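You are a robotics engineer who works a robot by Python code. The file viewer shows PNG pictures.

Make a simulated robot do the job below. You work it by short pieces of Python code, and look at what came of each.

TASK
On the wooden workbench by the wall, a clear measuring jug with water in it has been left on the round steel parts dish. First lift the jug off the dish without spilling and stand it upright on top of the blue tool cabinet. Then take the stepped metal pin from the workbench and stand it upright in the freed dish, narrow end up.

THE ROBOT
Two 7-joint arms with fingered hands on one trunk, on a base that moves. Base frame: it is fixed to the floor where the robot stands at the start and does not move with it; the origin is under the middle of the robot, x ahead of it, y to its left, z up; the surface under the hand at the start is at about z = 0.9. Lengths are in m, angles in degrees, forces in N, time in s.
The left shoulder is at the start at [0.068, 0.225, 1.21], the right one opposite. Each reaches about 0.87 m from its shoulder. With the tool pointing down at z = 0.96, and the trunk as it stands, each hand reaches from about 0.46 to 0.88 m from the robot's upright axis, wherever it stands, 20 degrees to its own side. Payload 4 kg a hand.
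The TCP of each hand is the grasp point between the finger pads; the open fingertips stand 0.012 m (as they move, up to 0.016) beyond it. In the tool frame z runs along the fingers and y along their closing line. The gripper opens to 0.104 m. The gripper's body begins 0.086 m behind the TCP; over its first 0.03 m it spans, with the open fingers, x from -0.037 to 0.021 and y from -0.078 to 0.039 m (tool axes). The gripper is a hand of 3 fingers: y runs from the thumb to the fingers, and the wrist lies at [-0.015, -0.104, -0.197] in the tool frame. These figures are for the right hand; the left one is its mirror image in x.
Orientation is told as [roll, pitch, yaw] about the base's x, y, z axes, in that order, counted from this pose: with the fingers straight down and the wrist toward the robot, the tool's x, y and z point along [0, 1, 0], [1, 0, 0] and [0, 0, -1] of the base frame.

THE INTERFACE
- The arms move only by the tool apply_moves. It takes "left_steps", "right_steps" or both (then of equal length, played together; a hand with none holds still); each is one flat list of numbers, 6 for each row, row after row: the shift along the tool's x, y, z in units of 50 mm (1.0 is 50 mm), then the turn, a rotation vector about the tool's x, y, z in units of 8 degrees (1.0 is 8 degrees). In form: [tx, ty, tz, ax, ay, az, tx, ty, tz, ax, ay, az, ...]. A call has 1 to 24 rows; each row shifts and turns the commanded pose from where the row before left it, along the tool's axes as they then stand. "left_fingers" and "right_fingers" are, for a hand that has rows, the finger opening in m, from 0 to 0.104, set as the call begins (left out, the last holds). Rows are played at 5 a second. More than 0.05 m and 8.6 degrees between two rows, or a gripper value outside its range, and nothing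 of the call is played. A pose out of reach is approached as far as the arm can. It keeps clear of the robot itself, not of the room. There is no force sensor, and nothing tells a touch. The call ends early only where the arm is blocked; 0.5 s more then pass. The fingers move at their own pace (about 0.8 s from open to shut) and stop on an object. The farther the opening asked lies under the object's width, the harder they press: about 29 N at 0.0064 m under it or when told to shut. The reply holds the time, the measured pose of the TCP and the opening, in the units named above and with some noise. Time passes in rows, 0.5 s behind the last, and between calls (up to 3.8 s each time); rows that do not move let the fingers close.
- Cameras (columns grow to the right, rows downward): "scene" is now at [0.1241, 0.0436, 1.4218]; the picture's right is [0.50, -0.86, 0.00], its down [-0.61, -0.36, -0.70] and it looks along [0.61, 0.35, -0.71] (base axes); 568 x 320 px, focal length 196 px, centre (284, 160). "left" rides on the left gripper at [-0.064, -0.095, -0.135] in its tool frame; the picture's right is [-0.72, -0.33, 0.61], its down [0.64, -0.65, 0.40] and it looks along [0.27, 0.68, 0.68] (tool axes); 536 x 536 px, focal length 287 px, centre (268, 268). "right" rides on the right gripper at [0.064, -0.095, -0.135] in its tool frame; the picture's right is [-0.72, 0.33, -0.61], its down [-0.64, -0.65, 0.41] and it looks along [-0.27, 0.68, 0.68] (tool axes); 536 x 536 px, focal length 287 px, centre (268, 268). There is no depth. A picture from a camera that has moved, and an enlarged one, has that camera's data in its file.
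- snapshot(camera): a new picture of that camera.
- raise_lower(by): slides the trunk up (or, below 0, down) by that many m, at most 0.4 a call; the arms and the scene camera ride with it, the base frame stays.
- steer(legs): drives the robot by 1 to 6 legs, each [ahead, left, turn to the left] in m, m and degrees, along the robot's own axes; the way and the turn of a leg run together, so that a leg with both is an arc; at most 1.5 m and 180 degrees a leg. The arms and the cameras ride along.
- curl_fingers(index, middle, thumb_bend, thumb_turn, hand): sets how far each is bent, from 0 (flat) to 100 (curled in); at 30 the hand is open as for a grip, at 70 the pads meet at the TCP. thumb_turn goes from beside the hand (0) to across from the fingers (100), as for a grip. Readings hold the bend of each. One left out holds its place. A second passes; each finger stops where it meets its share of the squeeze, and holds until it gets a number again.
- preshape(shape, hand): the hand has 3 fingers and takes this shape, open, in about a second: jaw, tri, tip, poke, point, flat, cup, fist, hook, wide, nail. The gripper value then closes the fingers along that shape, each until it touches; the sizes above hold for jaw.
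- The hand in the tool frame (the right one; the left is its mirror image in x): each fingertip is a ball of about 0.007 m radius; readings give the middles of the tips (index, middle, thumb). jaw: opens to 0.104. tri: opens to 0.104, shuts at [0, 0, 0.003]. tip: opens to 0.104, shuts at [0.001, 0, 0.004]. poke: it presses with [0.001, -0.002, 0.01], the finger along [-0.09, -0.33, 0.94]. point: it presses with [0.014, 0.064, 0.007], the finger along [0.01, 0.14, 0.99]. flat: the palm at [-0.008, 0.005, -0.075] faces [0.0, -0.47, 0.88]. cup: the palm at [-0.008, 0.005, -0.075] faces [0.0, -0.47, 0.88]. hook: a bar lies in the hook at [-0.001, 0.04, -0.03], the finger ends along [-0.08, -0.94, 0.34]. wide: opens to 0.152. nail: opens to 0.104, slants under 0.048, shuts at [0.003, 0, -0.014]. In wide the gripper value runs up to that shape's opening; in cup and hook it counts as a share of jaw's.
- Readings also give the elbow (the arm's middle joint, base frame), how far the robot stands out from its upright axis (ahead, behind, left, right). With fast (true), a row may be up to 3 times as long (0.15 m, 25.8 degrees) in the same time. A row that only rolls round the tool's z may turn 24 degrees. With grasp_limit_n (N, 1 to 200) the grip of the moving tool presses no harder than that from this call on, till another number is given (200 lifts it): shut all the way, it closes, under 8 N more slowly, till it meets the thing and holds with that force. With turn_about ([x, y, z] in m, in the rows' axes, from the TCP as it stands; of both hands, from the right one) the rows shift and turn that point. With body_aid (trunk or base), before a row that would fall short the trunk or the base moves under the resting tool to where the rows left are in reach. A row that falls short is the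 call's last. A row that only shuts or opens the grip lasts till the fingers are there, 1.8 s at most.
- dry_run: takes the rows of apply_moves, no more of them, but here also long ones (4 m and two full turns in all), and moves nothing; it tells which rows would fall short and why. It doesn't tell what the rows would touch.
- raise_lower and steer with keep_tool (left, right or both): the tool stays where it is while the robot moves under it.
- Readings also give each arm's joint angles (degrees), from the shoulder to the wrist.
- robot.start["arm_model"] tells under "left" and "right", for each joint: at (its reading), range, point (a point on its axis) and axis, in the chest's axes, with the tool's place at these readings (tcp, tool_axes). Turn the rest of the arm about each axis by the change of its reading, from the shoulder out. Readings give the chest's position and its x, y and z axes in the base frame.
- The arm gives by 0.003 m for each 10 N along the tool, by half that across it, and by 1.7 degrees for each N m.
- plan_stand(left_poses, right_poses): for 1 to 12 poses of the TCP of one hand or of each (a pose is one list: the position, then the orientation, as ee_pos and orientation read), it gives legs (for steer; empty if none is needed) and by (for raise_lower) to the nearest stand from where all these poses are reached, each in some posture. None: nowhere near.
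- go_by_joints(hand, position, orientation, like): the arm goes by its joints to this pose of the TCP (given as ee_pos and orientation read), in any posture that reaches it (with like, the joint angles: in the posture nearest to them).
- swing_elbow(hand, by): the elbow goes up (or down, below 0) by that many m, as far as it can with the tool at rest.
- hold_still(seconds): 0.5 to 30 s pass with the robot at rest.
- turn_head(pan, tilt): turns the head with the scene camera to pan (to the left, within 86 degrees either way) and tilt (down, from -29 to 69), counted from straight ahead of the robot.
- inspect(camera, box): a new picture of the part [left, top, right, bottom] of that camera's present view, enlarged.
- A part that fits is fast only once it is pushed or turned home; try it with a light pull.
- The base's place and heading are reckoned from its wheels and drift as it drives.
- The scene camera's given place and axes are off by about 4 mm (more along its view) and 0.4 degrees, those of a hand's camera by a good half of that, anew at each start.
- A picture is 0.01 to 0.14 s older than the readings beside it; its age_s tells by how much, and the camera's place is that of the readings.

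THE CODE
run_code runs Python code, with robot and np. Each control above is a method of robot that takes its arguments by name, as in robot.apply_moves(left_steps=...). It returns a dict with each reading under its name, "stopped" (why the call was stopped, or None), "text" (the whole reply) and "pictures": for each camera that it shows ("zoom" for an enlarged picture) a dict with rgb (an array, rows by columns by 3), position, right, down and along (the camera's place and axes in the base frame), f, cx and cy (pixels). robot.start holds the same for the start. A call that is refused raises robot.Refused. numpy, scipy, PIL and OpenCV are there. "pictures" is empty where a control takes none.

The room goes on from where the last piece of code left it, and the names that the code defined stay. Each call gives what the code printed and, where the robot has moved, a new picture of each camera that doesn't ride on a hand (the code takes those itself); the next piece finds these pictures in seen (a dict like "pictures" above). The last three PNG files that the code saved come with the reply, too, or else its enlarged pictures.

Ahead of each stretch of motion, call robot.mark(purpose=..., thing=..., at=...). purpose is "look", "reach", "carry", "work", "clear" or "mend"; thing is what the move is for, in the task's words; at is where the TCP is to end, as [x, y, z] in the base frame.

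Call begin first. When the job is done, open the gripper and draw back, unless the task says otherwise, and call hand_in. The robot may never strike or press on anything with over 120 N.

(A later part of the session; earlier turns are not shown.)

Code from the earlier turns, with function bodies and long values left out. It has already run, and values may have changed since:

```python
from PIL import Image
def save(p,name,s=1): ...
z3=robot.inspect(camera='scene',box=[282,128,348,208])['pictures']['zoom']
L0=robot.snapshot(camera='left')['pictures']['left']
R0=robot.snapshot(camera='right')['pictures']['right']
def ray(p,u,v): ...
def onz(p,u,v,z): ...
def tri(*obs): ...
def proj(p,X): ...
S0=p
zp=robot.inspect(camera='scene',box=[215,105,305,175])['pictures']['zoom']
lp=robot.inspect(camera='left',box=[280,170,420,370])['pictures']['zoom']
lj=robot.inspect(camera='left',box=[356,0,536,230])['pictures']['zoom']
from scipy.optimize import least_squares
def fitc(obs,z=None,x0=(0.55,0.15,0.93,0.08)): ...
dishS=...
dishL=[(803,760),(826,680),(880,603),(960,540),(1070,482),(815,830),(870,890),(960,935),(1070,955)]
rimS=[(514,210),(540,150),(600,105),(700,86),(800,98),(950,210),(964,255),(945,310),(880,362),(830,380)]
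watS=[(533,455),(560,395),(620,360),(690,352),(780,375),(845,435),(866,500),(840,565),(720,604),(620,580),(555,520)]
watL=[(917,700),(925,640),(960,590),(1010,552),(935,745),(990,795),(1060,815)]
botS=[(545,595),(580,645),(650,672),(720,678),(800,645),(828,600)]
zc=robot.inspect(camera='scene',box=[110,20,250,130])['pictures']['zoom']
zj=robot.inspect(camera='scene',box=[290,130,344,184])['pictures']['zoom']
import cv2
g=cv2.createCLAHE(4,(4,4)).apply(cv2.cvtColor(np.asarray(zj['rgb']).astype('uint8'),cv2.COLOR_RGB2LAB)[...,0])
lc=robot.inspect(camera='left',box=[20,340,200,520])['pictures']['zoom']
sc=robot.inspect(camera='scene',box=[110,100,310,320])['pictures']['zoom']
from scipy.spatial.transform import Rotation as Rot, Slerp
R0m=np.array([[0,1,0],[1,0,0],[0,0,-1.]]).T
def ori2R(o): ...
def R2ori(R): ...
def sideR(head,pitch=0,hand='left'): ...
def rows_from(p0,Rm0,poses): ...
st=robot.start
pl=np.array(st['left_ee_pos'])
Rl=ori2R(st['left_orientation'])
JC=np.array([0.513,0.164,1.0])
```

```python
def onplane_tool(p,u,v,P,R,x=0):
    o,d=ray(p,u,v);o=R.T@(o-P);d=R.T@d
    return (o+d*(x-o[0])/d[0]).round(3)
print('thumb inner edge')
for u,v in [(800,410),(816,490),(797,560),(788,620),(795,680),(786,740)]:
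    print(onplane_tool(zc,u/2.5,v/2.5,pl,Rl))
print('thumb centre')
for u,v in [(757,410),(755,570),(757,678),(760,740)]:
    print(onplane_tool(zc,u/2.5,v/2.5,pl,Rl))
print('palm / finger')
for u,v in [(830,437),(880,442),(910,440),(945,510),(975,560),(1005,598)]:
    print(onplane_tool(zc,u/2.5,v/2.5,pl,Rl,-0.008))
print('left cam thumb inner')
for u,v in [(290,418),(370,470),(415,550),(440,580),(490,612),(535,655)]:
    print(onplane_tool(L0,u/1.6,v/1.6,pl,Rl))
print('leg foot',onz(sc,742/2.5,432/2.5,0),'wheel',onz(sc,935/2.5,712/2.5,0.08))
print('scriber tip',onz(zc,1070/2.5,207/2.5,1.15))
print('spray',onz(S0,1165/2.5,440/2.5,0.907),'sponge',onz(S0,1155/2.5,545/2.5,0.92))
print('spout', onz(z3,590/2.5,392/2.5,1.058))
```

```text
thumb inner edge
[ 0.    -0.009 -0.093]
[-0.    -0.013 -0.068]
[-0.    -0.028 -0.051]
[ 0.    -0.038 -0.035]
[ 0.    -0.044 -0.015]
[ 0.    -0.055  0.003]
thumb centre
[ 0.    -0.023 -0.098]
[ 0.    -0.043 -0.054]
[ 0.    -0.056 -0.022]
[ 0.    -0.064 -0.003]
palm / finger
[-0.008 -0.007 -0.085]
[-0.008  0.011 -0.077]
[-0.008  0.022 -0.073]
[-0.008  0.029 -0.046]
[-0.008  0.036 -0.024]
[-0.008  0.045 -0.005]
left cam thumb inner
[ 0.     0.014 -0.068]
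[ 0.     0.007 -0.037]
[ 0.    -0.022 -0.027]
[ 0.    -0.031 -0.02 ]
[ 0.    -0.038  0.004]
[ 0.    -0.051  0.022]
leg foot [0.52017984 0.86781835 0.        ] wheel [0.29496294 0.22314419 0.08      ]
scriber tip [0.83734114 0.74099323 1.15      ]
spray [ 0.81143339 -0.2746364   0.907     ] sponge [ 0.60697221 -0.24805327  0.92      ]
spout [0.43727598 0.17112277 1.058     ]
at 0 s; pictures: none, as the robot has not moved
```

```python
zz=robot.inspect(camera='scene',box=[135,25,215,85])['pictures']['zoom']
im=np.asarray(zz['rgb']).astype(float)/255
Image.fromarray((im**0.6*255).astype('uint8')).resize((1420,800),Image.LANCZOS).save('z1.png')
from scipy.interpolate import CubicSpline, PchipInterpolator
def path(keys,step=0.04,astep=7.0,ease=True,n=None):
    """smooth path through key poses -> list of poses (without the first)"""
    P=np.array([k[0] for k in keys],float);Rs=Rot.from_matrix([k[1] for k in keys])
    seg=[max(np.linalg.norm(P[i+1]-P[i])/step,np.degrees((Rs[i].inv()*Rs[i+1]).magnitude())/astep,1e-3) for i in range(len(P)-1)]
    t=np.r_[0,np.cumsum(seg)]
    f=PchipInterpolator(t,P) if len(P)>2 else (lambda s: P[0]+np.outer(s/t[-1],P[1]-P[0]))
    sl=Slerp(t,Rs)
    if n is None: n=int(np.ceil(t[-1]))+(2 if ease else 0)
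    w=np.ones(n)
    if ease and n>=5: w[0]=w[-1]=0.35;w[1]=w[-2]=0.75
    s=np.clip(np.cumsum(w)/w.sum()*t[-1],0,t[-1])
    return list(zip(f(s),sl(s).as_matrix()))
def chk(rows):
    a=np.array(rows).reshape(-1,6)
    return len(a),round(np.linalg.norm(a[:,:3],axis=1).max()*0.05,4),round(np.linalg.norm(a[:,3:],axis=1).max()*8,2)
for head in (-50,-55,-60):
    Rg=sideR(head,8)
    G=JC+0.010*Rg[:,2]
    pre=G-0.11*Rg[:,2]
    ps=path([(pl,Rl),(pre,Rg)],astep=7.5)
    rows=rows_from(pl,Rl,ps+[(G,Rg),(G+[0,0,0.06],Rg),(G+[0.02,0.03,0.15],Rg)])
    print(head,chk(rows_from(pl,Rl,ps)),pre.round(3),robot.dry_run(left_steps=rows)['text'])
```

```text
-50 (14, np.float64(0.0205), np.float64(7.35)) [0.449 0.24  1.014] every row is in reach
left fingertips at the last pose, as now bent (base frame): [[0.584, 0.22, 1.155], [0.584, 0.222, 1.138], [0.494, 0.146, 1.149]]
-55 (14, np.float64(0.0202), np.float64(7.2)) [0.456 0.245 1.014] every row is in reach
left fingertips at the last pose, as now bent (base frame): [[0.587, 0.216, 1.155], [0.587, 0.217, 1.138], [0.49, 0.15, 1.149]]
-60 (14, np.float64(0.02), np.float64(7.08)) [0.463 0.25  1.014] every row is in reach
left fingertips at the last pose, as now bent (base frame): [[0.588, 0.211, 1.155], [0.588, 0.213, 1.138], [0.486, 0.154, 1.149]]
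at 0 s; pictures: scene, z1.png
```

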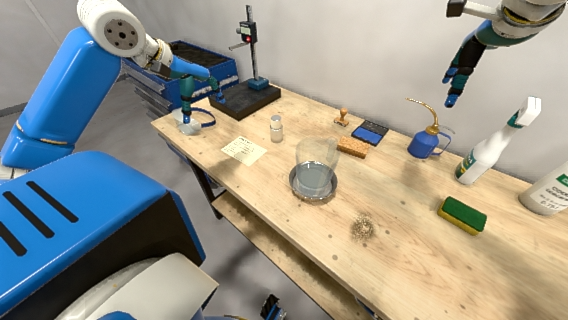

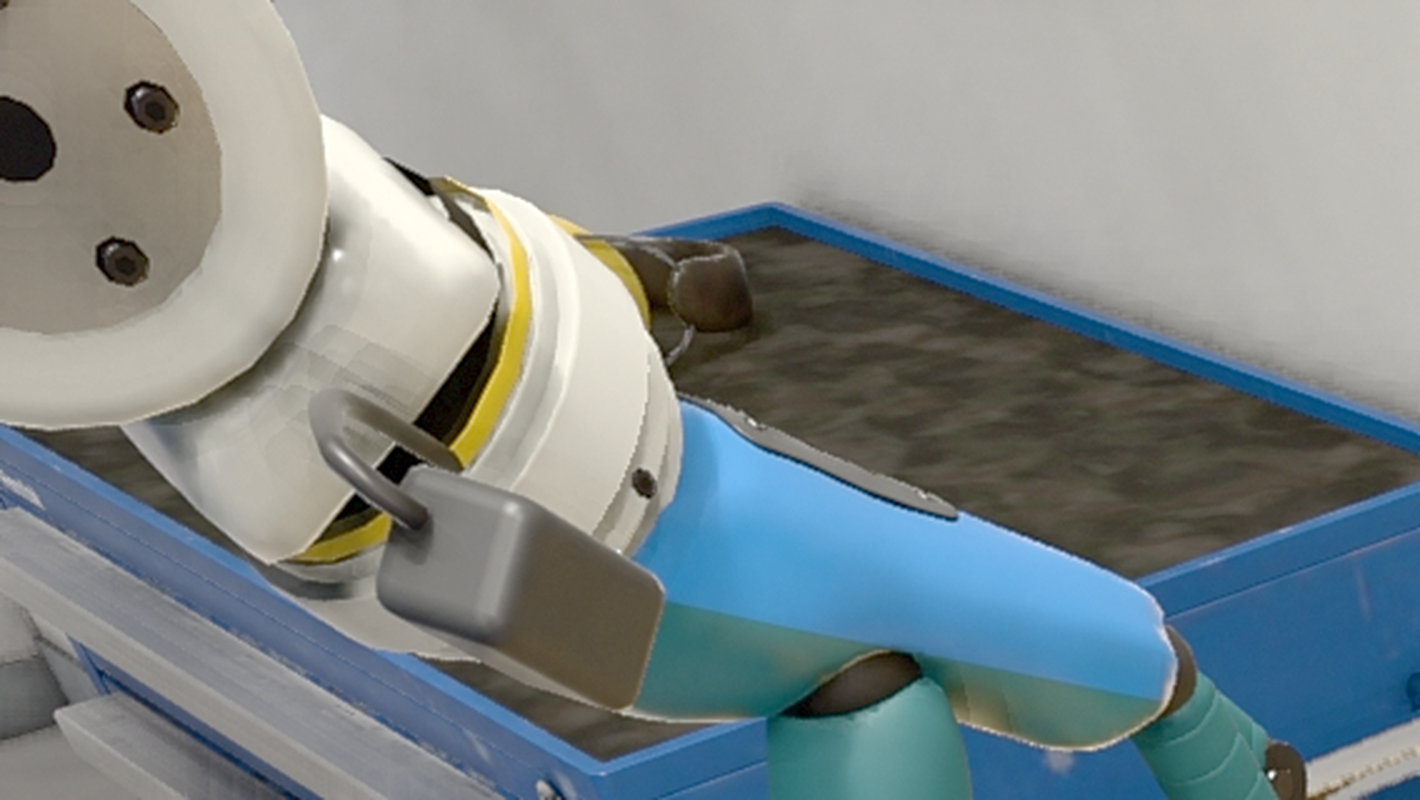

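```python
Rg=sideR(-55,8)
G=JC+0.010*Rg[:,2]
pre=G-0.11*Rg[:,2]
robot.mark(purpose='reach',thing='measuring jug',at=[float(x) for x in G])
r=robot.preshape(shape='wide',hand='left')
print(r['text'])
pl=np.array(r['left_ee_pos']);Rl=ori2R(r['left_orientation'])
ps=path([(pl,Rl),(pre,Rg)],astep=7.5)
r=robot.apply_moves(left_steps=rows_from(pl,Rl,ps))
print(r['text'])
L1=robot.snapshot(camera='left')['pictures']['left']
save(L1,'z1.png',2)
S1z=robot.inspect(camera='scene',box=[210,120,360,230])['pictures']['zoom']
save(S1z,'z2.png',2.5)
C1=robot.inspect(camera='scene',box=[100,20,260,130])['pictures']['zoom']
save(C1,'z3.png',2.5)
```

```text
time_s: 0.9
left_ee_pos: [0.4154, 0.4499, 1.1459]
left_orientation: [-0.1, 0.0, -0.1]
left_grip_width: 0.149
left_shape: wide
left_bend: [15.0, 18.0, 0.0, 100.0]
left_fingertips: [[-0.0058, 0.0822, -0.0136], [0.0109, 0.08, -0.0106], [-0.0001, -0.0831, -0.0139]]
left_joint angles: [-6.8, 74.2, 43.4, 121.7, 80.8, -94.4, 18.8]
left_elbow: [0.0703, 0.5413, 1.1384]
right_ee_pos: [0.6335, -0.0552, 1.2277]
right_orientation: [-0.1, 0.2, 0.0]
right_grip_width: 0.1039
right_shape: jaw
right_bend: [30.0, 30.0, 30.0, 97.0]
right_fingertips: [[0.0062, 0.0588, 0.0031], [-0.011, 0.0588, 0.004], [-0.0007, -0.0587, 0.0024]]
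right_joint angles: [93.8, 45.6, -54.9, 89.0, -112.0, 94.0, -120.9]
right_elbow: [0.3827, -0.3307, 1.3052]
trunk travel left (down, up): [-0.625, 0.315]
robot x, y, heading: [0.0013, -0.0029, -0.1]
stands out: [0.709, 0.307, 0.609, 0.405]
chest position: [0.0025, 0.0017, 1.2081]
chest axes: [[1.0, 0.0, -0.0022], [0.0, 1.0, -0.0015], [0.0022, 0.0015, 1.0]]
head pan, tilt: [30.3, 45.1]
time_s: 5.0
left_ee_pos: [0.4538, 0.2443, 1.0136]
left_orientation: [-81.8, 0.1, 35.2]
left_grip_width: 0.1518
left_shape: wide
left_bend: [14.0, 16.0, 0.0, 100.0]
left_fingertips: [[-0.0062, 0.0831, -0.0137], [0.0103, 0.0826, -0.0132], [0.0002, -0.0848, -0.0153]]
left_joint angles: [-24.0, 11.3, 15.3, 136.8, 60.9, -40.9, 48.2]
left_elbow: [-0.0418, 0.2899, 0.9176]
right_ee_pos: [0.6322, -0.057, 1.2274]
right_orientation: [-0.1, 0.2, 0.0]
right_grip_width: 0.1039
right_shape: jaw
right_bend: [30.0, 30.0, 30.0, 97.0]
right_fingertips: [[0.0062, 0.0588, 0.0031], [-0.011, 0.0588, 0.004], [-0.0007, -0.0587, 0.0024]]
right_joint angles: [93.8, 45.5, -54.9, 88.7, -112.0, 94.0, -121.0]
right_elbow: [0.3816, -0.3298, 1.3027]
left joints allow a turn about the tool's z of: [10.0, -120.0]
trunk travel left (down, up): [-0.625, 0.315]
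robot x, y, heading: [0.0013, -0.0029, -0.1]
stands out: [0.709, 0.307, 0.405, 0.405]
chest position: [0.0016, 0.0007, 1.2096]
chest axes: [[1.0, 0.0, -0.0019], [0.0, 1.0, -0.0005], [0.0019, 0.0005, 1.0]]
head pan, tilt: [30.3, 45.1]
at 5 s; pictures: scene, z1.png, z2.png, z3.png
```

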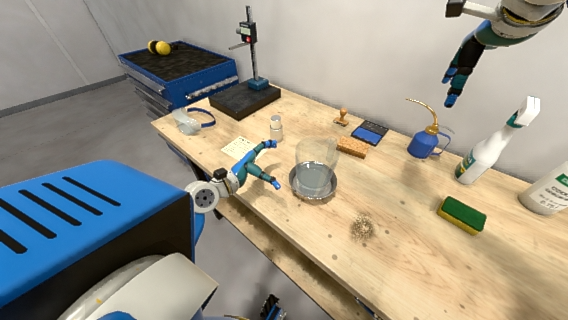

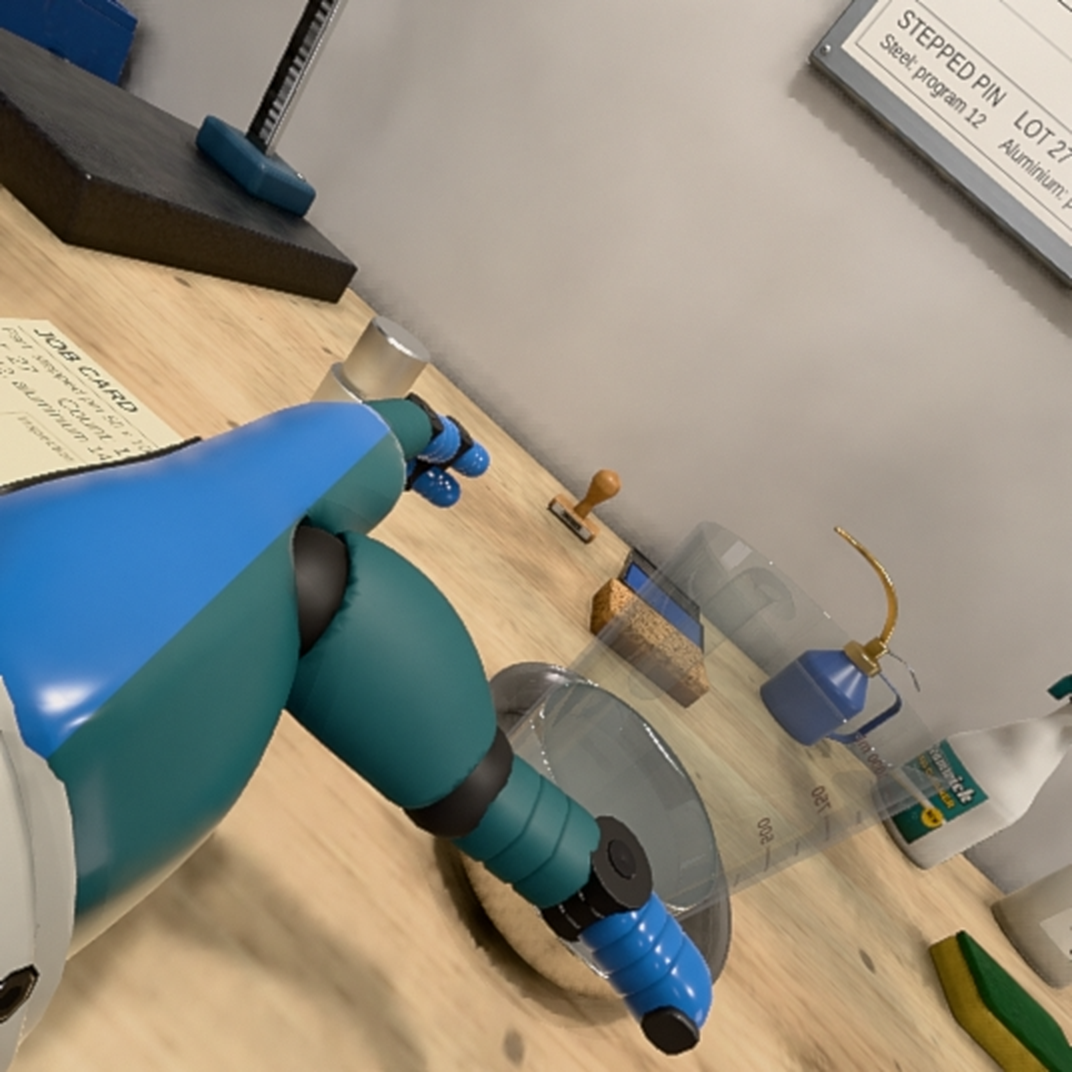

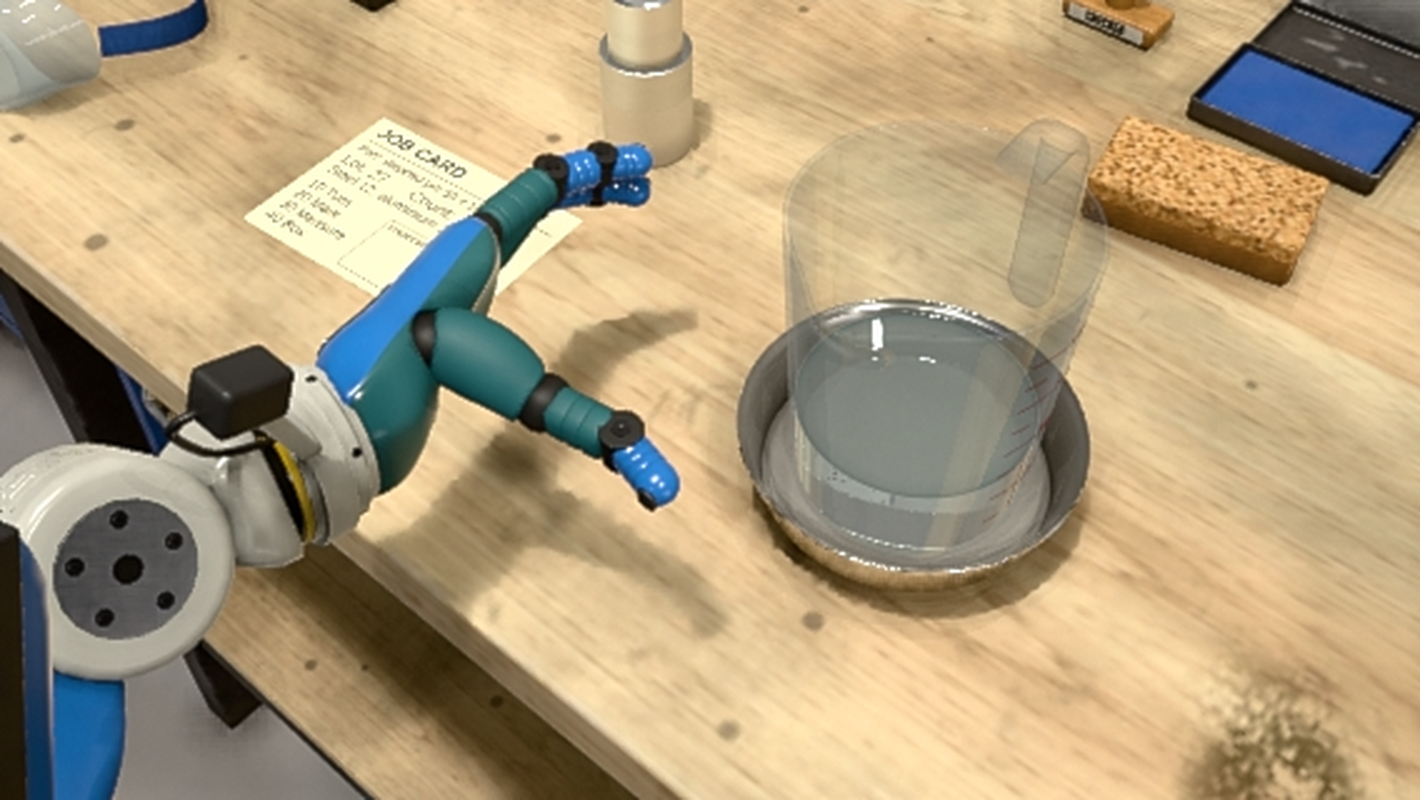

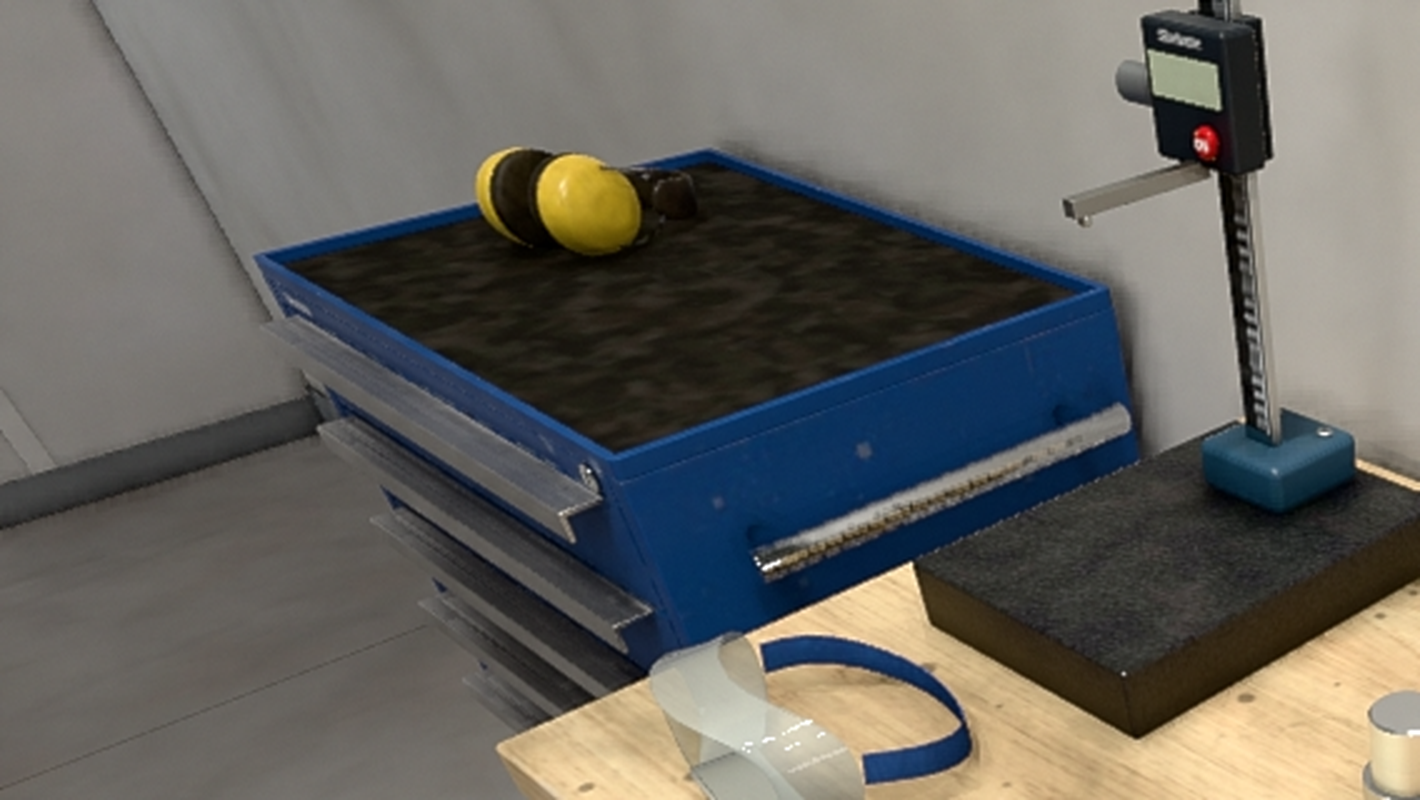

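```python
from PIL import ImageDraw
def circ(c,rad,n=72):
    a=np.linspace(0,2*np.pi,n);return np.c_[c[0]+rad*np.cos(a),c[1]+rad*np.sin(a),np.full(n,c[2])]
def overlay(p,name,s,curves=(),pts=()):
    im=Image.fromarray(np.asarray(p['rgb']).astype('uint8'));im=im.resize((int(im.width*s),int(im.height*s)),Image.LANCZOS)
    d=ImageDraw.Draw(im)
    for c in curves:
        for u,v in proj(p,c)*s: d.ellipse([u-1,v-1,u+1,v+1],fill=(255,0,0))
    for X in pts:
        u,v=proj(p,X)*s; d.line([u-6,v,u+6,v],fill=(0,255,0));d.line([u,v-6,u,v+6],fill=(0,255,0))
    im.save(name)
pl=np.array(r['left_ee_pos']);Rl=ori2R(r['left_orientation'])
tips=[pl+Rl@np.array(t) for t in r['left_fingertips']]
cs=[circ((0.513,0.164,1.058),0.0605),circ((0.513,0.164,0.912),0.049),circ((0.513,0.164,0.938),0.077),circ((0.513,0.164,0.954),0.0515),circ((0.647,0.3845,1.011),0.02)]
L1z=robot.inspect(camera='left',box=[200,230,500,530])['pictures']['zoom']
overlay(L1z,'z1.png',2,cs,tips);overlay(S1z,'z2.png',2.5,cs,tips)
print('pin top',tri((zp,894/2.5,147/2.5),(lp,328/2,138/2),(L1,402/2,340/2)),tri((lp,328/2,138/2),(L1,402/2,340/2)))
print('card',tri((zp,485/2.5,355/2.5),(lp,229/2,739/2),(L1,47/2,320/2)))
print('knot',tri((S1z,813/2.5,621/2.5),(L1,514/2,1047/2)))
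```

```text
pin top (array([0.6537, 0.3853, 1.004 ]), [0.0054, 0.0023, 0.0034]) (array([0.6548, 0.3841, 1.0007]), [0.0006, 0.0006])
card (array([0.5936, 0.5286, 0.902 ]), [0.0048, 0.0016, 0.0033])
knot (array([0.4212, 0.1642, 0.9041]), [0.0019, 0.0019])
at 5 s; pictures: z1.png, z2.png
```

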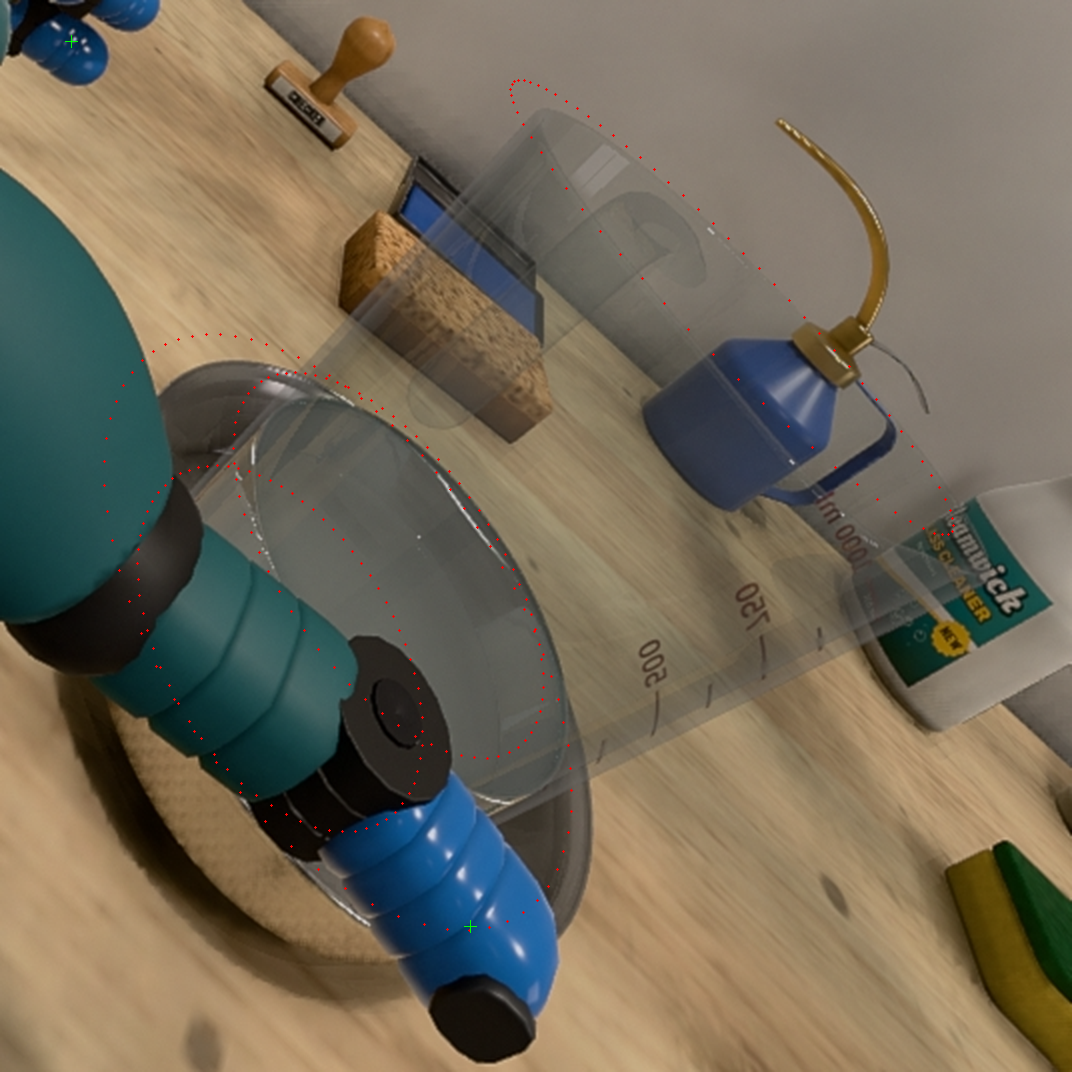

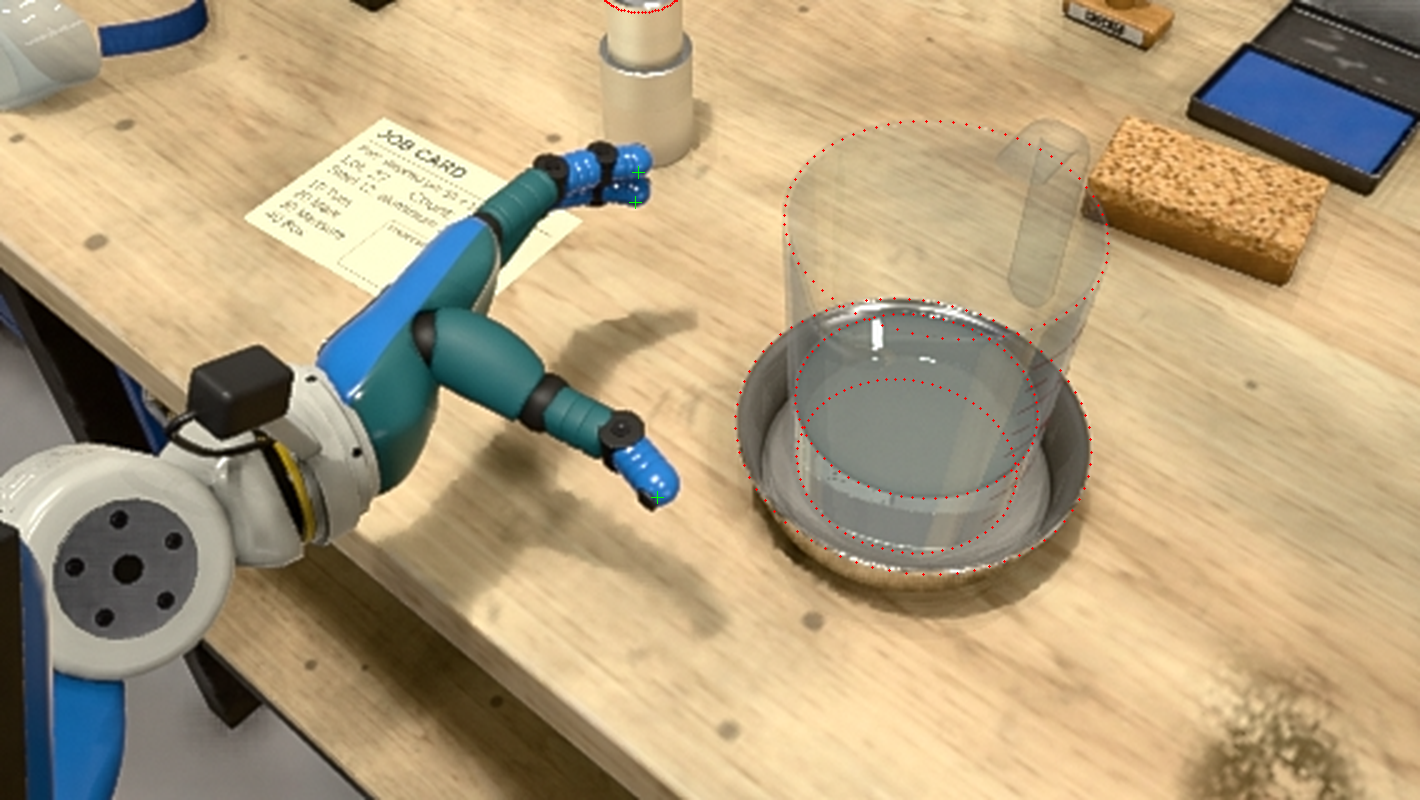

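```python
def corr(p,c):
    M=np.stack([p['right'],p['down'],p['along']],1)
    M2=M@Rot.from_rotvec(c[3:6]).as_matrix()
    q=dict(p);q['position']=np.array(p['position'])+M@c[:3];q['right'],q['down'],q['along']=M2.T
    return q
# observations: (camera id, picture, u, v)
def O(k,p,u,v,s): return (k,p,u/s,v/s)
tablepts=[
 [O(0,zp,485,355,2.5),O(1,lp,229,739,2),O(1,L1,47,320,2),O(0,S1z,385,117,2.5)],
 [O(0,zp,797,518,2.5),O(1,lp,639,464,2),O(0,S1z,582,222,2.5)],
 [O(0,zp,583,703,2.5),O(1,lp,848,769,2)],
 [O(0,zp,262,514,2.5),O(1,lp,349,1051,2),O(0,S1z,245,217,2.5)],
 [O(0,zp,751,388,2.5),O(1,lp,412,474,2)],
 [O(0,zp,926,85,2.5),O(1,lp,87,241,2),O(1,L1,328,352,2)],
 [O(0,zp,1144,185,2.5),O(1,lp,316,64,2)],
 [O(0,zp,638,124,2.5),O(1,L1,183,283,2)],
 [O(0,S1z,813,621,2.5),O(1,L1,514,1047,2),O(0,z3,554,774,2.5)],
 [O(0,zc,497,745,2.5),O(1,lc,752,964,2)],
]
freepts=[
 [O(0,zp,894,147,2.5),O(1,lp,328,138,2),O(1,L1,402,340,2)],
 [O(0,z3,988,79,2.5),O(1,lj,471,418,2),O(2,R0,105,351,1.6),O(1,L1z,381,210,2)],
 [O(0,z3,1262,167,2.5),O(1,lj,737,168,2),O(2,R0,203,429,1.6)],
 [O(0,z3,1072,58,2.5),O(1,lj,450,370,2),O(2,R0,163,347,1.6)],
 [O(0,zc,1206,142,2.5),O(1,L0,152,298,1.6)],
 [O(0,S0,1016,246,2.5),O(1,L1z,780,122,2),O(2,R0,372,320,1.6)],
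 [O(0,zp,448,87,2.5),O(1,L1,89,177,2)],
]
known=[(tips[0],O(0,S1z,636,159,2.5)),(tips[1],O(0,S1z,634,190,2.5)),(tips[2],O(0,S1z,659,483,2.5)),(tips[1],O(1,L1z,80,58,2)),(tips[0],O(1,L1,474,460,2))]
dishL1=[(165,385),(200,367),(245,360),(300,373),(400,428),(480,512),(545,630),(585,760),(591,840),(575,915)]
watL1=[(252,450),(275,410),(310,400),(565,720),(553,775),(505,802)]
rimL1=[(550,108),(600,132),(712,230),(792,461),(600,230)]
circles=[('dish',[(0,z3,dishS,2.5),(1,lj,dishL,2),(1,L1z,dishL1,2)]),('wat',[(0,z3,watS,2.5),(1,lj,watL,2),(1,L1z,watL1,2)]),('rim',[(0,z3,rimS,2.5),(1,L1z,rimL1,2)])]
def unpack(x):
    C=x[:18].reshape(3,6);zt=x[18];i=19
    T=x[i:i+2*len(tablepts)].reshape(-1,2);i+=2*len(tablepts)
    F=x[i:i+3*len(freepts)].reshape(-1,3);i+=3*len(freepts)
    return C,zt,T,F,x[i:]
def ang(C,o,X):
    k,p,u,v=o;q=corr(p,C[k]);return (proj(q,X)-[u,v])/p['f']
def res(x):
    C,zt,T,F,J=unpack(x);r=[]
    for k,(sp,sa) in enumerate([(0.004,0.4),(0.0025,0.25),(0.0025,0.25)]):
        r+=list(C[k,:3]/(np.array([sp,sp,sp*1.5])))+list(C[k,3:]/np.radians(sa))
    for t,obs in zip(T,tablepts):
        for o in obs:r+=list(ang(C,o,[t[0],t[1],zt])/0.002)
    for f,obs in zip(F,freepts):
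        for o in obs:r+=list(ang(C,o,f)/0.003)
    for X,o in known:r+=list(ang(C,o,X)/(0.003 if o[0]==0 else 0.015))
    cc={'dish':(J[0],J[1],J[2],J[3]),'wat':(J[4],J[5],J[6],J[7]),'rim':(J[4],J[5],J[8],J[9])}
    for nm,obs in circles:
        c=cc[nm];ring=circ(c[:3],c[3],721)
        for k,p,pts,s in obs:
            uv=proj(corr(p,C[k]),ring)
            for u,v in pts:
                w=np.array([u/s,v/s]);j=min(np.argmin(np.linalg.norm(uv-w,axis=1)),719)
                t=uv[j+1]-uv[j];t/=np.linalg.norm(t);e=w-uv[j]
                r.append((t[0]*e[1]-t[1]*e[0])/p['f']/0.005)
    return np.array(r)
x0=np.r_[np.zeros(18),0.9,np.concatenate([onz(o[0][1],o[0][2],o[0][3],0.905)[:2] for o in tablepts]),np.concatenate([tri(*[o[1:] for o in obs])[0] for obs in freepts]),[0.513,0.16,0.935,0.077,0.513,0.16,0.95,0.051,1.055,0.06]]
sol=least_squares(res,x0,loss='soft_l1',x_scale=0.003)
C,zt,T,F,J=unpack(sol.x)
print(np.c_[C[:,:3]*1000,np.degrees(C[:,3:])].round(2));print('table',zt,'rms',np.sqrt(np.mean(sol.fun**2)));print(F.round(4));print(J.round(4))
for z in (zt+0.002,zt+0.005):print('bot',fitc([(corr(z3,C[0]),botS,2.5)],z))
cs=[circ((J[4],J[5],J[8]),J[9]),circ((J[4],J[5],J[6]),J[7]),circ(J[:3],J[3])]
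overlay(corr(L1z,C[1]),'z1.png',2,cs,tips);overlay(corr(S1z,C[0]),'z2.png',2.5,cs,tips)
```

```text
[[-0.69  3.95  4.58 -0.15  0.14  0.28]
 [-0.   -1.04 -1.43 -0.02  0.06  0.12]
 [ 0.43  0.72  0.65 -0.06  0.02  0.02]]
table 0.9008932449996269 rms 0.40142566438506744
[[ 0.6517  0.3833  1.0033]
 [ 0.7732  0.1503  0.9277]
 [ 0.7711  0.0438  0.9271]
 [ 0.822   0.1272  0.914 ]
 [ 0.869   0.6499  1.1816]
 [ 0.8774 -0.0065  1.082 ]
 [ 0.6716  0.5986  0.9492]]
[0.5037 0.1602 0.943  0.0744 0.504  0.1599 0.957  0.0509 1.0589 0.0595]
bot (array([0.5138, 0.1637, 0.9029, 0.049 ]), 0.0007)
bot (array([0.5115, 0.163 , 0.9059, 0.0487]), 0.0007)
at 5 s; pictures: z1.png, z2.png
```

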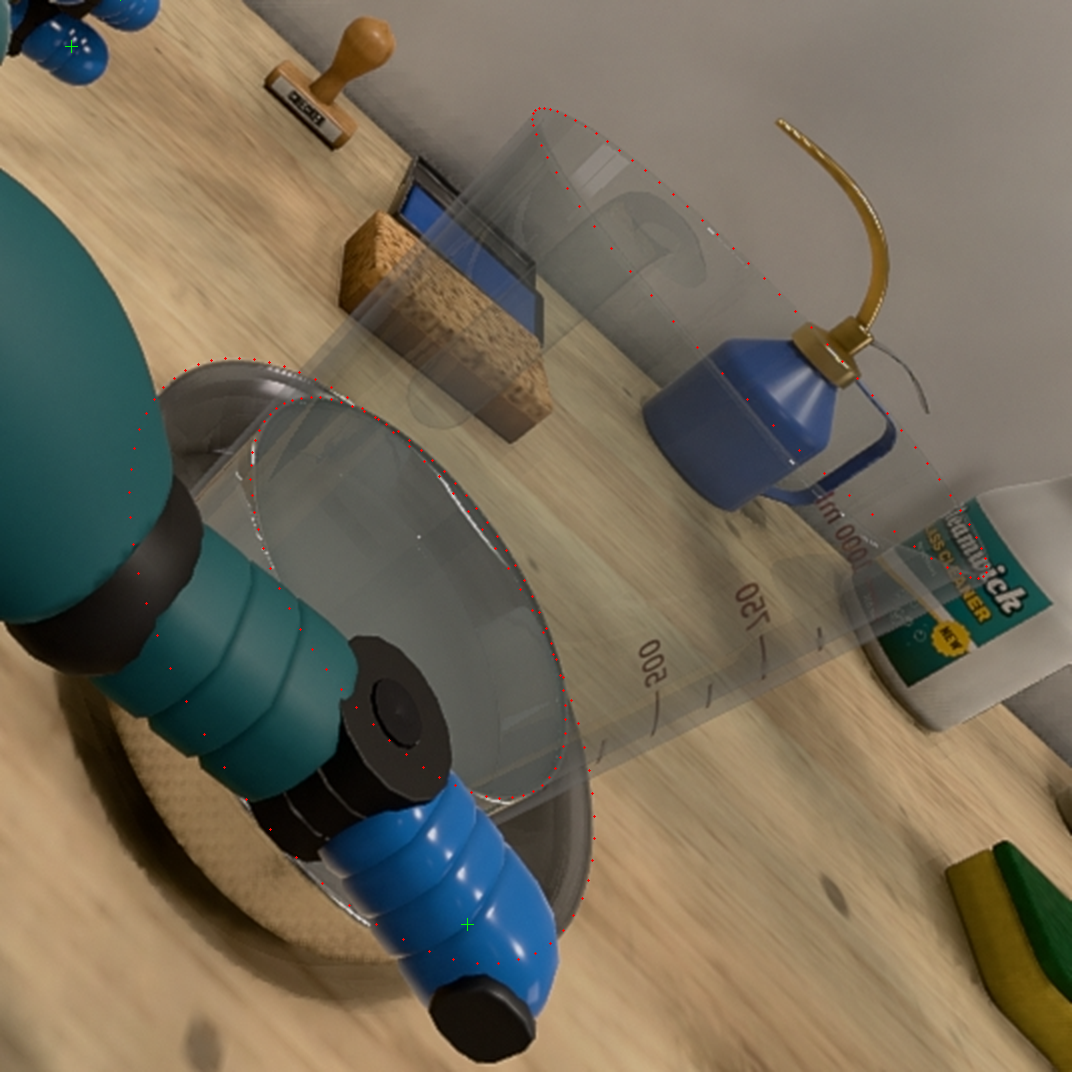

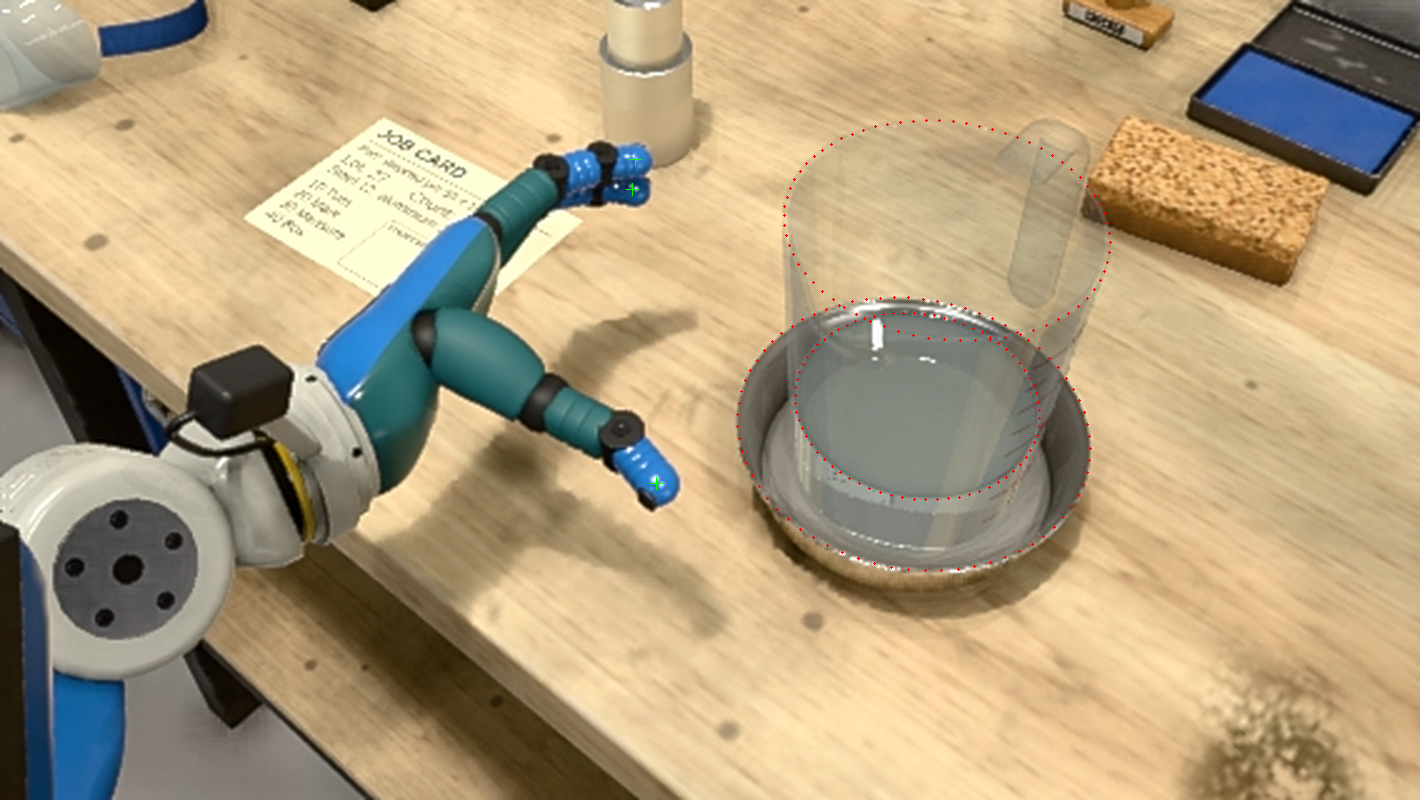

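```python
def cur(r,h='left'): return np.array(r[h+'_ee_pos']),ori2R(r[h+'_orientation'])
def show(r,h='left'):
    print(r['stopped'],{k:r[k] for k in r if k.startswith(h) or k in('time_s','robot x, y, heading','chest position')})
JC=np.array([0.504,0.160,1.002])
G=JC+0.009*Rg[:,2]
robot.mark(purpose='reach',thing='measuring jug',at=[float(x) for x in G])
pl,Rl=cur(r)
ps=path([(pl,Rl),(G-0.06*Rg[:,2],Rg),(G,Rg)],step=0.028)
rows=rows_from(pl,Rl,ps);print(chk(rows),robot.dry_run(left_steps=rows)['text'])
r=robot.apply_moves(left_steps=rows);show(r)
L2=robot.snapshot(camera='left')['pictures']['left']
S2z=robot.inspect(camera='scene',box=[250,130,360,215])['pictures']['zoom']
cs=[circ((J[4],J[5],J[8]),J[9]),circ((J[4],J[5],J[6]),J[7]),circ(J[:3],J[3])]
overlay(corr(L2,C[1]),'z1.png',2,cs);overlay(corr(S2z,C[0]),'z2.png',2.5,cs)
```

```text
(6, np.float64(0.0257), np.float64(0.12)) every row is in reach
left fingertips at the last pose, as now bent (base frame): [[0.571, 0.211, 1.01], [0.57, 0.212, 0.993], [0.433, 0.117, 1.004]]
None {'time_s': 6.5, 'left_ee_pos': [0.5079, 0.1527, 1.0016], 'left_orientation': [-82.3, 0.1, 34.9], 'left_grip_width': 0.1518, 'left_shape': 'wide', 'left_bend': [14.0, 16.0, 0.0, 100.0], 'left_fingertips': [[-0.0062, 0.0831, -0.0137], [0.0103, 0.0826, -0.0132], [-0.0002, -0.0847, -0.0166]], 'left_joint angles': [-15.2, 11.8, -3.5, 132.3, 31.2, -34.0, 68.5], 'left_elbow': [0.0091, 0.2874, 0.8991], "left joints allow a turn about the tool's z of": [320.0, -120.0], 'robot x, y, heading': [0.0013, -0.0029, -0.1], 'chest position': [0.0015, 0.0006, 1.2091]}
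at 7 s; pictures: scene, z1.png, z2.png
```

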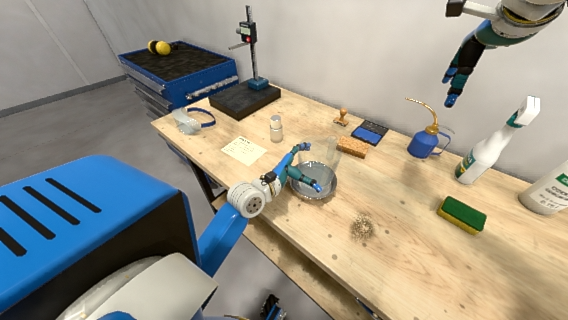

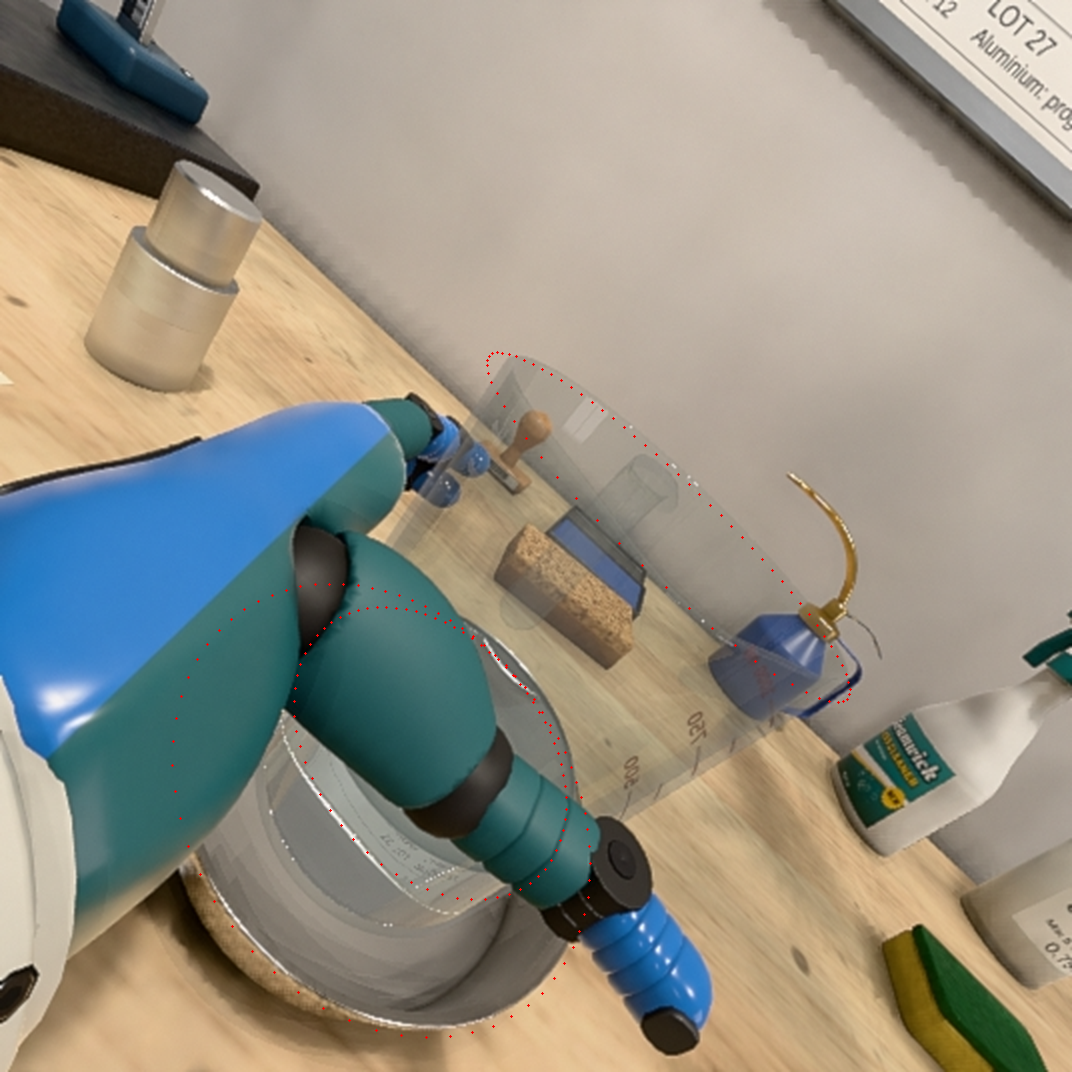

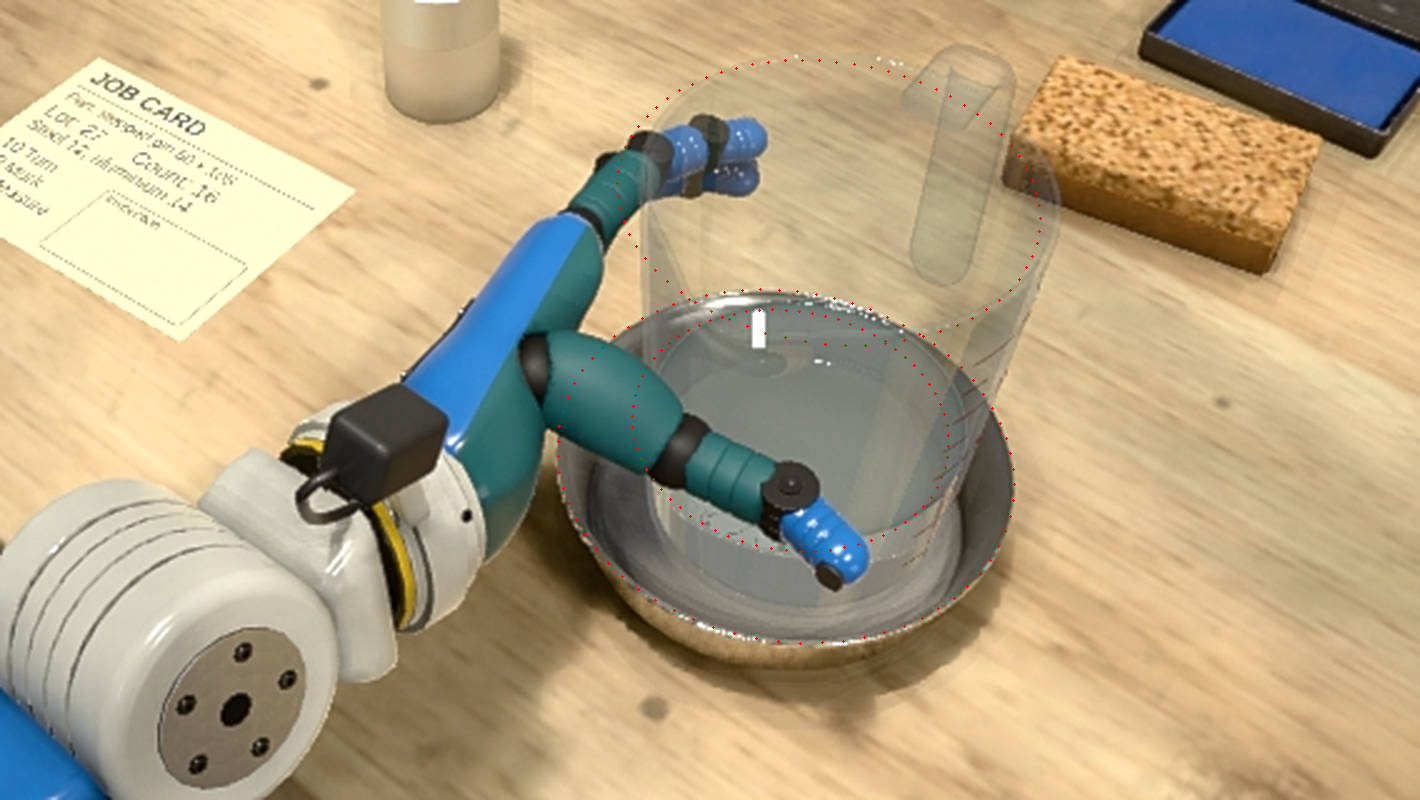

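```python
pl,Rl=cur(r)
q=corr(S2z,C[0])
rim2=[(638,180),(660,115),(740,66),(797,56),(890,62),(1035,140),(1062,215),(1040,275),(980,320),(930,335)]
c2,e=fitc([(q,rim2,2.5)],J[8]);print(c2,e,'in tool',Rl.T@(np.array([c2[0],c2[1],1.002])-pl))
print('thumb joints wide',[onplane_tool(q,u/2.5,v/2.5,pl,Rl) for u,v in [(535,365),(680,450),(787,505),(843,558)]])
print('finger joints wide',[onplane_tool(q,u/2.5,v/2.5,pl,Rl,-0.007) for u,v in [(585,228),(648,155),(710,140),(748,137)]])
q0=corr(zc,C[0]);p0,R0l=cur(robot.start)
print('thumb joints jaw',[onplane_tool(q0,u/2.5,v/2.5,p0,R0l) for u,v in [(757,410),(755,570),(757,678),(760,735)]])
print('finger joints jaw',[onplane_tool(q0,u/2.5,v/2.5,p0,R0l,-0.007) for u,v in [(925,415),(975,510),(1005,563),(1022,592)]])
```

```text
[0.5093 0.1558 1.0589 0.0601] 0.0003 in tool [-0.00016811  0.00292116 -0.00178004]
thumb joints wide [array([ 0.   , -0.018, -0.094]), array([ 0.   , -0.049, -0.055]), array([ 0.   , -0.068, -0.028]), array([ 0.   , -0.086, -0.015])]
finger joints wide [array([-0.007,  0.034, -0.074]), array([-0.007,  0.07 , -0.049]), array([-0.007,  0.079, -0.027]), array([-0.007,  0.082, -0.013])]
thumb joints jaw [array([ 0.   , -0.021, -0.091]), array([ 0.   , -0.041, -0.047]), array([ 0.   , -0.055, -0.015]), array([ 0.   , -0.062,  0.003])]
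finger joints jaw [array([-0.007,  0.034, -0.071]), array([-0.007,  0.045, -0.033]), array([-0.007,  0.052, -0.009]), array([-0.007,  0.057,  0.005])]
at 7 s; pictures: none, as the robot has not moved
```

```python
r=robot.apply_moves(left_steps=[0]*6,left_fingers=0.0,grasp_limit_n=22);print(r['text'])
L3=robot.snapshot(camera='left')['pictures']['left']
S3z=robot.inspect(camera='scene',box=[250,130,360,215])['pictures']['zoom']
cs=[circ((c2[0],c2[1],J[8]),J[9]),circ((c2[0],c2[1],J[6]),J[7]),circ(J[:3],J[3])]
overlay(corr(L3,C[1]),'z1.png',2,cs);overlay(corr(S3z,C[0]),'z2.png',2.5,cs)
```

```text
time_s: 8.1
left_ee_pos: [0.5082, 0.1526, 1.0014]
left_orientation: [-82.2, 0.1, 34.9]
left_grip_width: 0.1381
left_shape: wide
left_bend: [24.0, 25.0, 0.0, 100.0]
left_fingertips: [[-0.0067, 0.0696, -0.0052], [0.0101, 0.068, -0.0015], [0.0001, -0.0826, -0.0143]]
left_joint angles: [-15.1, 11.7, -3.4, 132.3, 31.2, -34.0, 68.4]
left_elbow: [0.0098, 0.2871, 0.9017]
right_ee_pos: [0.632, -0.0569, 1.2275]
right_orientation: [-0.1, 0.2, 0.0]
right_grip_width: 0.1039
right_shape: jaw
right_bend: [30.0, 30.0, 30.0, 97.0]
right_fingertips: [[0.0062, 0.0588, 0.0031], [-0.011, 0.0588, 0.004], [-0.0007, -0.0587, 0.0024]]
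right_joint angles: [93.9, 45.5, -54.9, 88.7, -112.0, 94.1, -121.0]
right_elbow: [0.3816, -0.3298, 1.3027]
left joints allow a turn about the tool's z of: [320.0, -120.0]
trunk travel left (down, up): [-0.625, 0.315]
robot x, y, heading: [0.0013, -0.0029, -0.1]
stands out: [0.709, 0.307, 0.345, 0.405]
chest position: [0.0016, 0.0007, 1.2091]
chest axes: [[1.0, 0.0, -0.0018], [0.0, 1.0, -0.0005], [0.0018, 0.0005, 1.0]]
head pan, tilt: [30.3, 45.1]
at 8 s; pictures: scene, z1.png, z2.png
```

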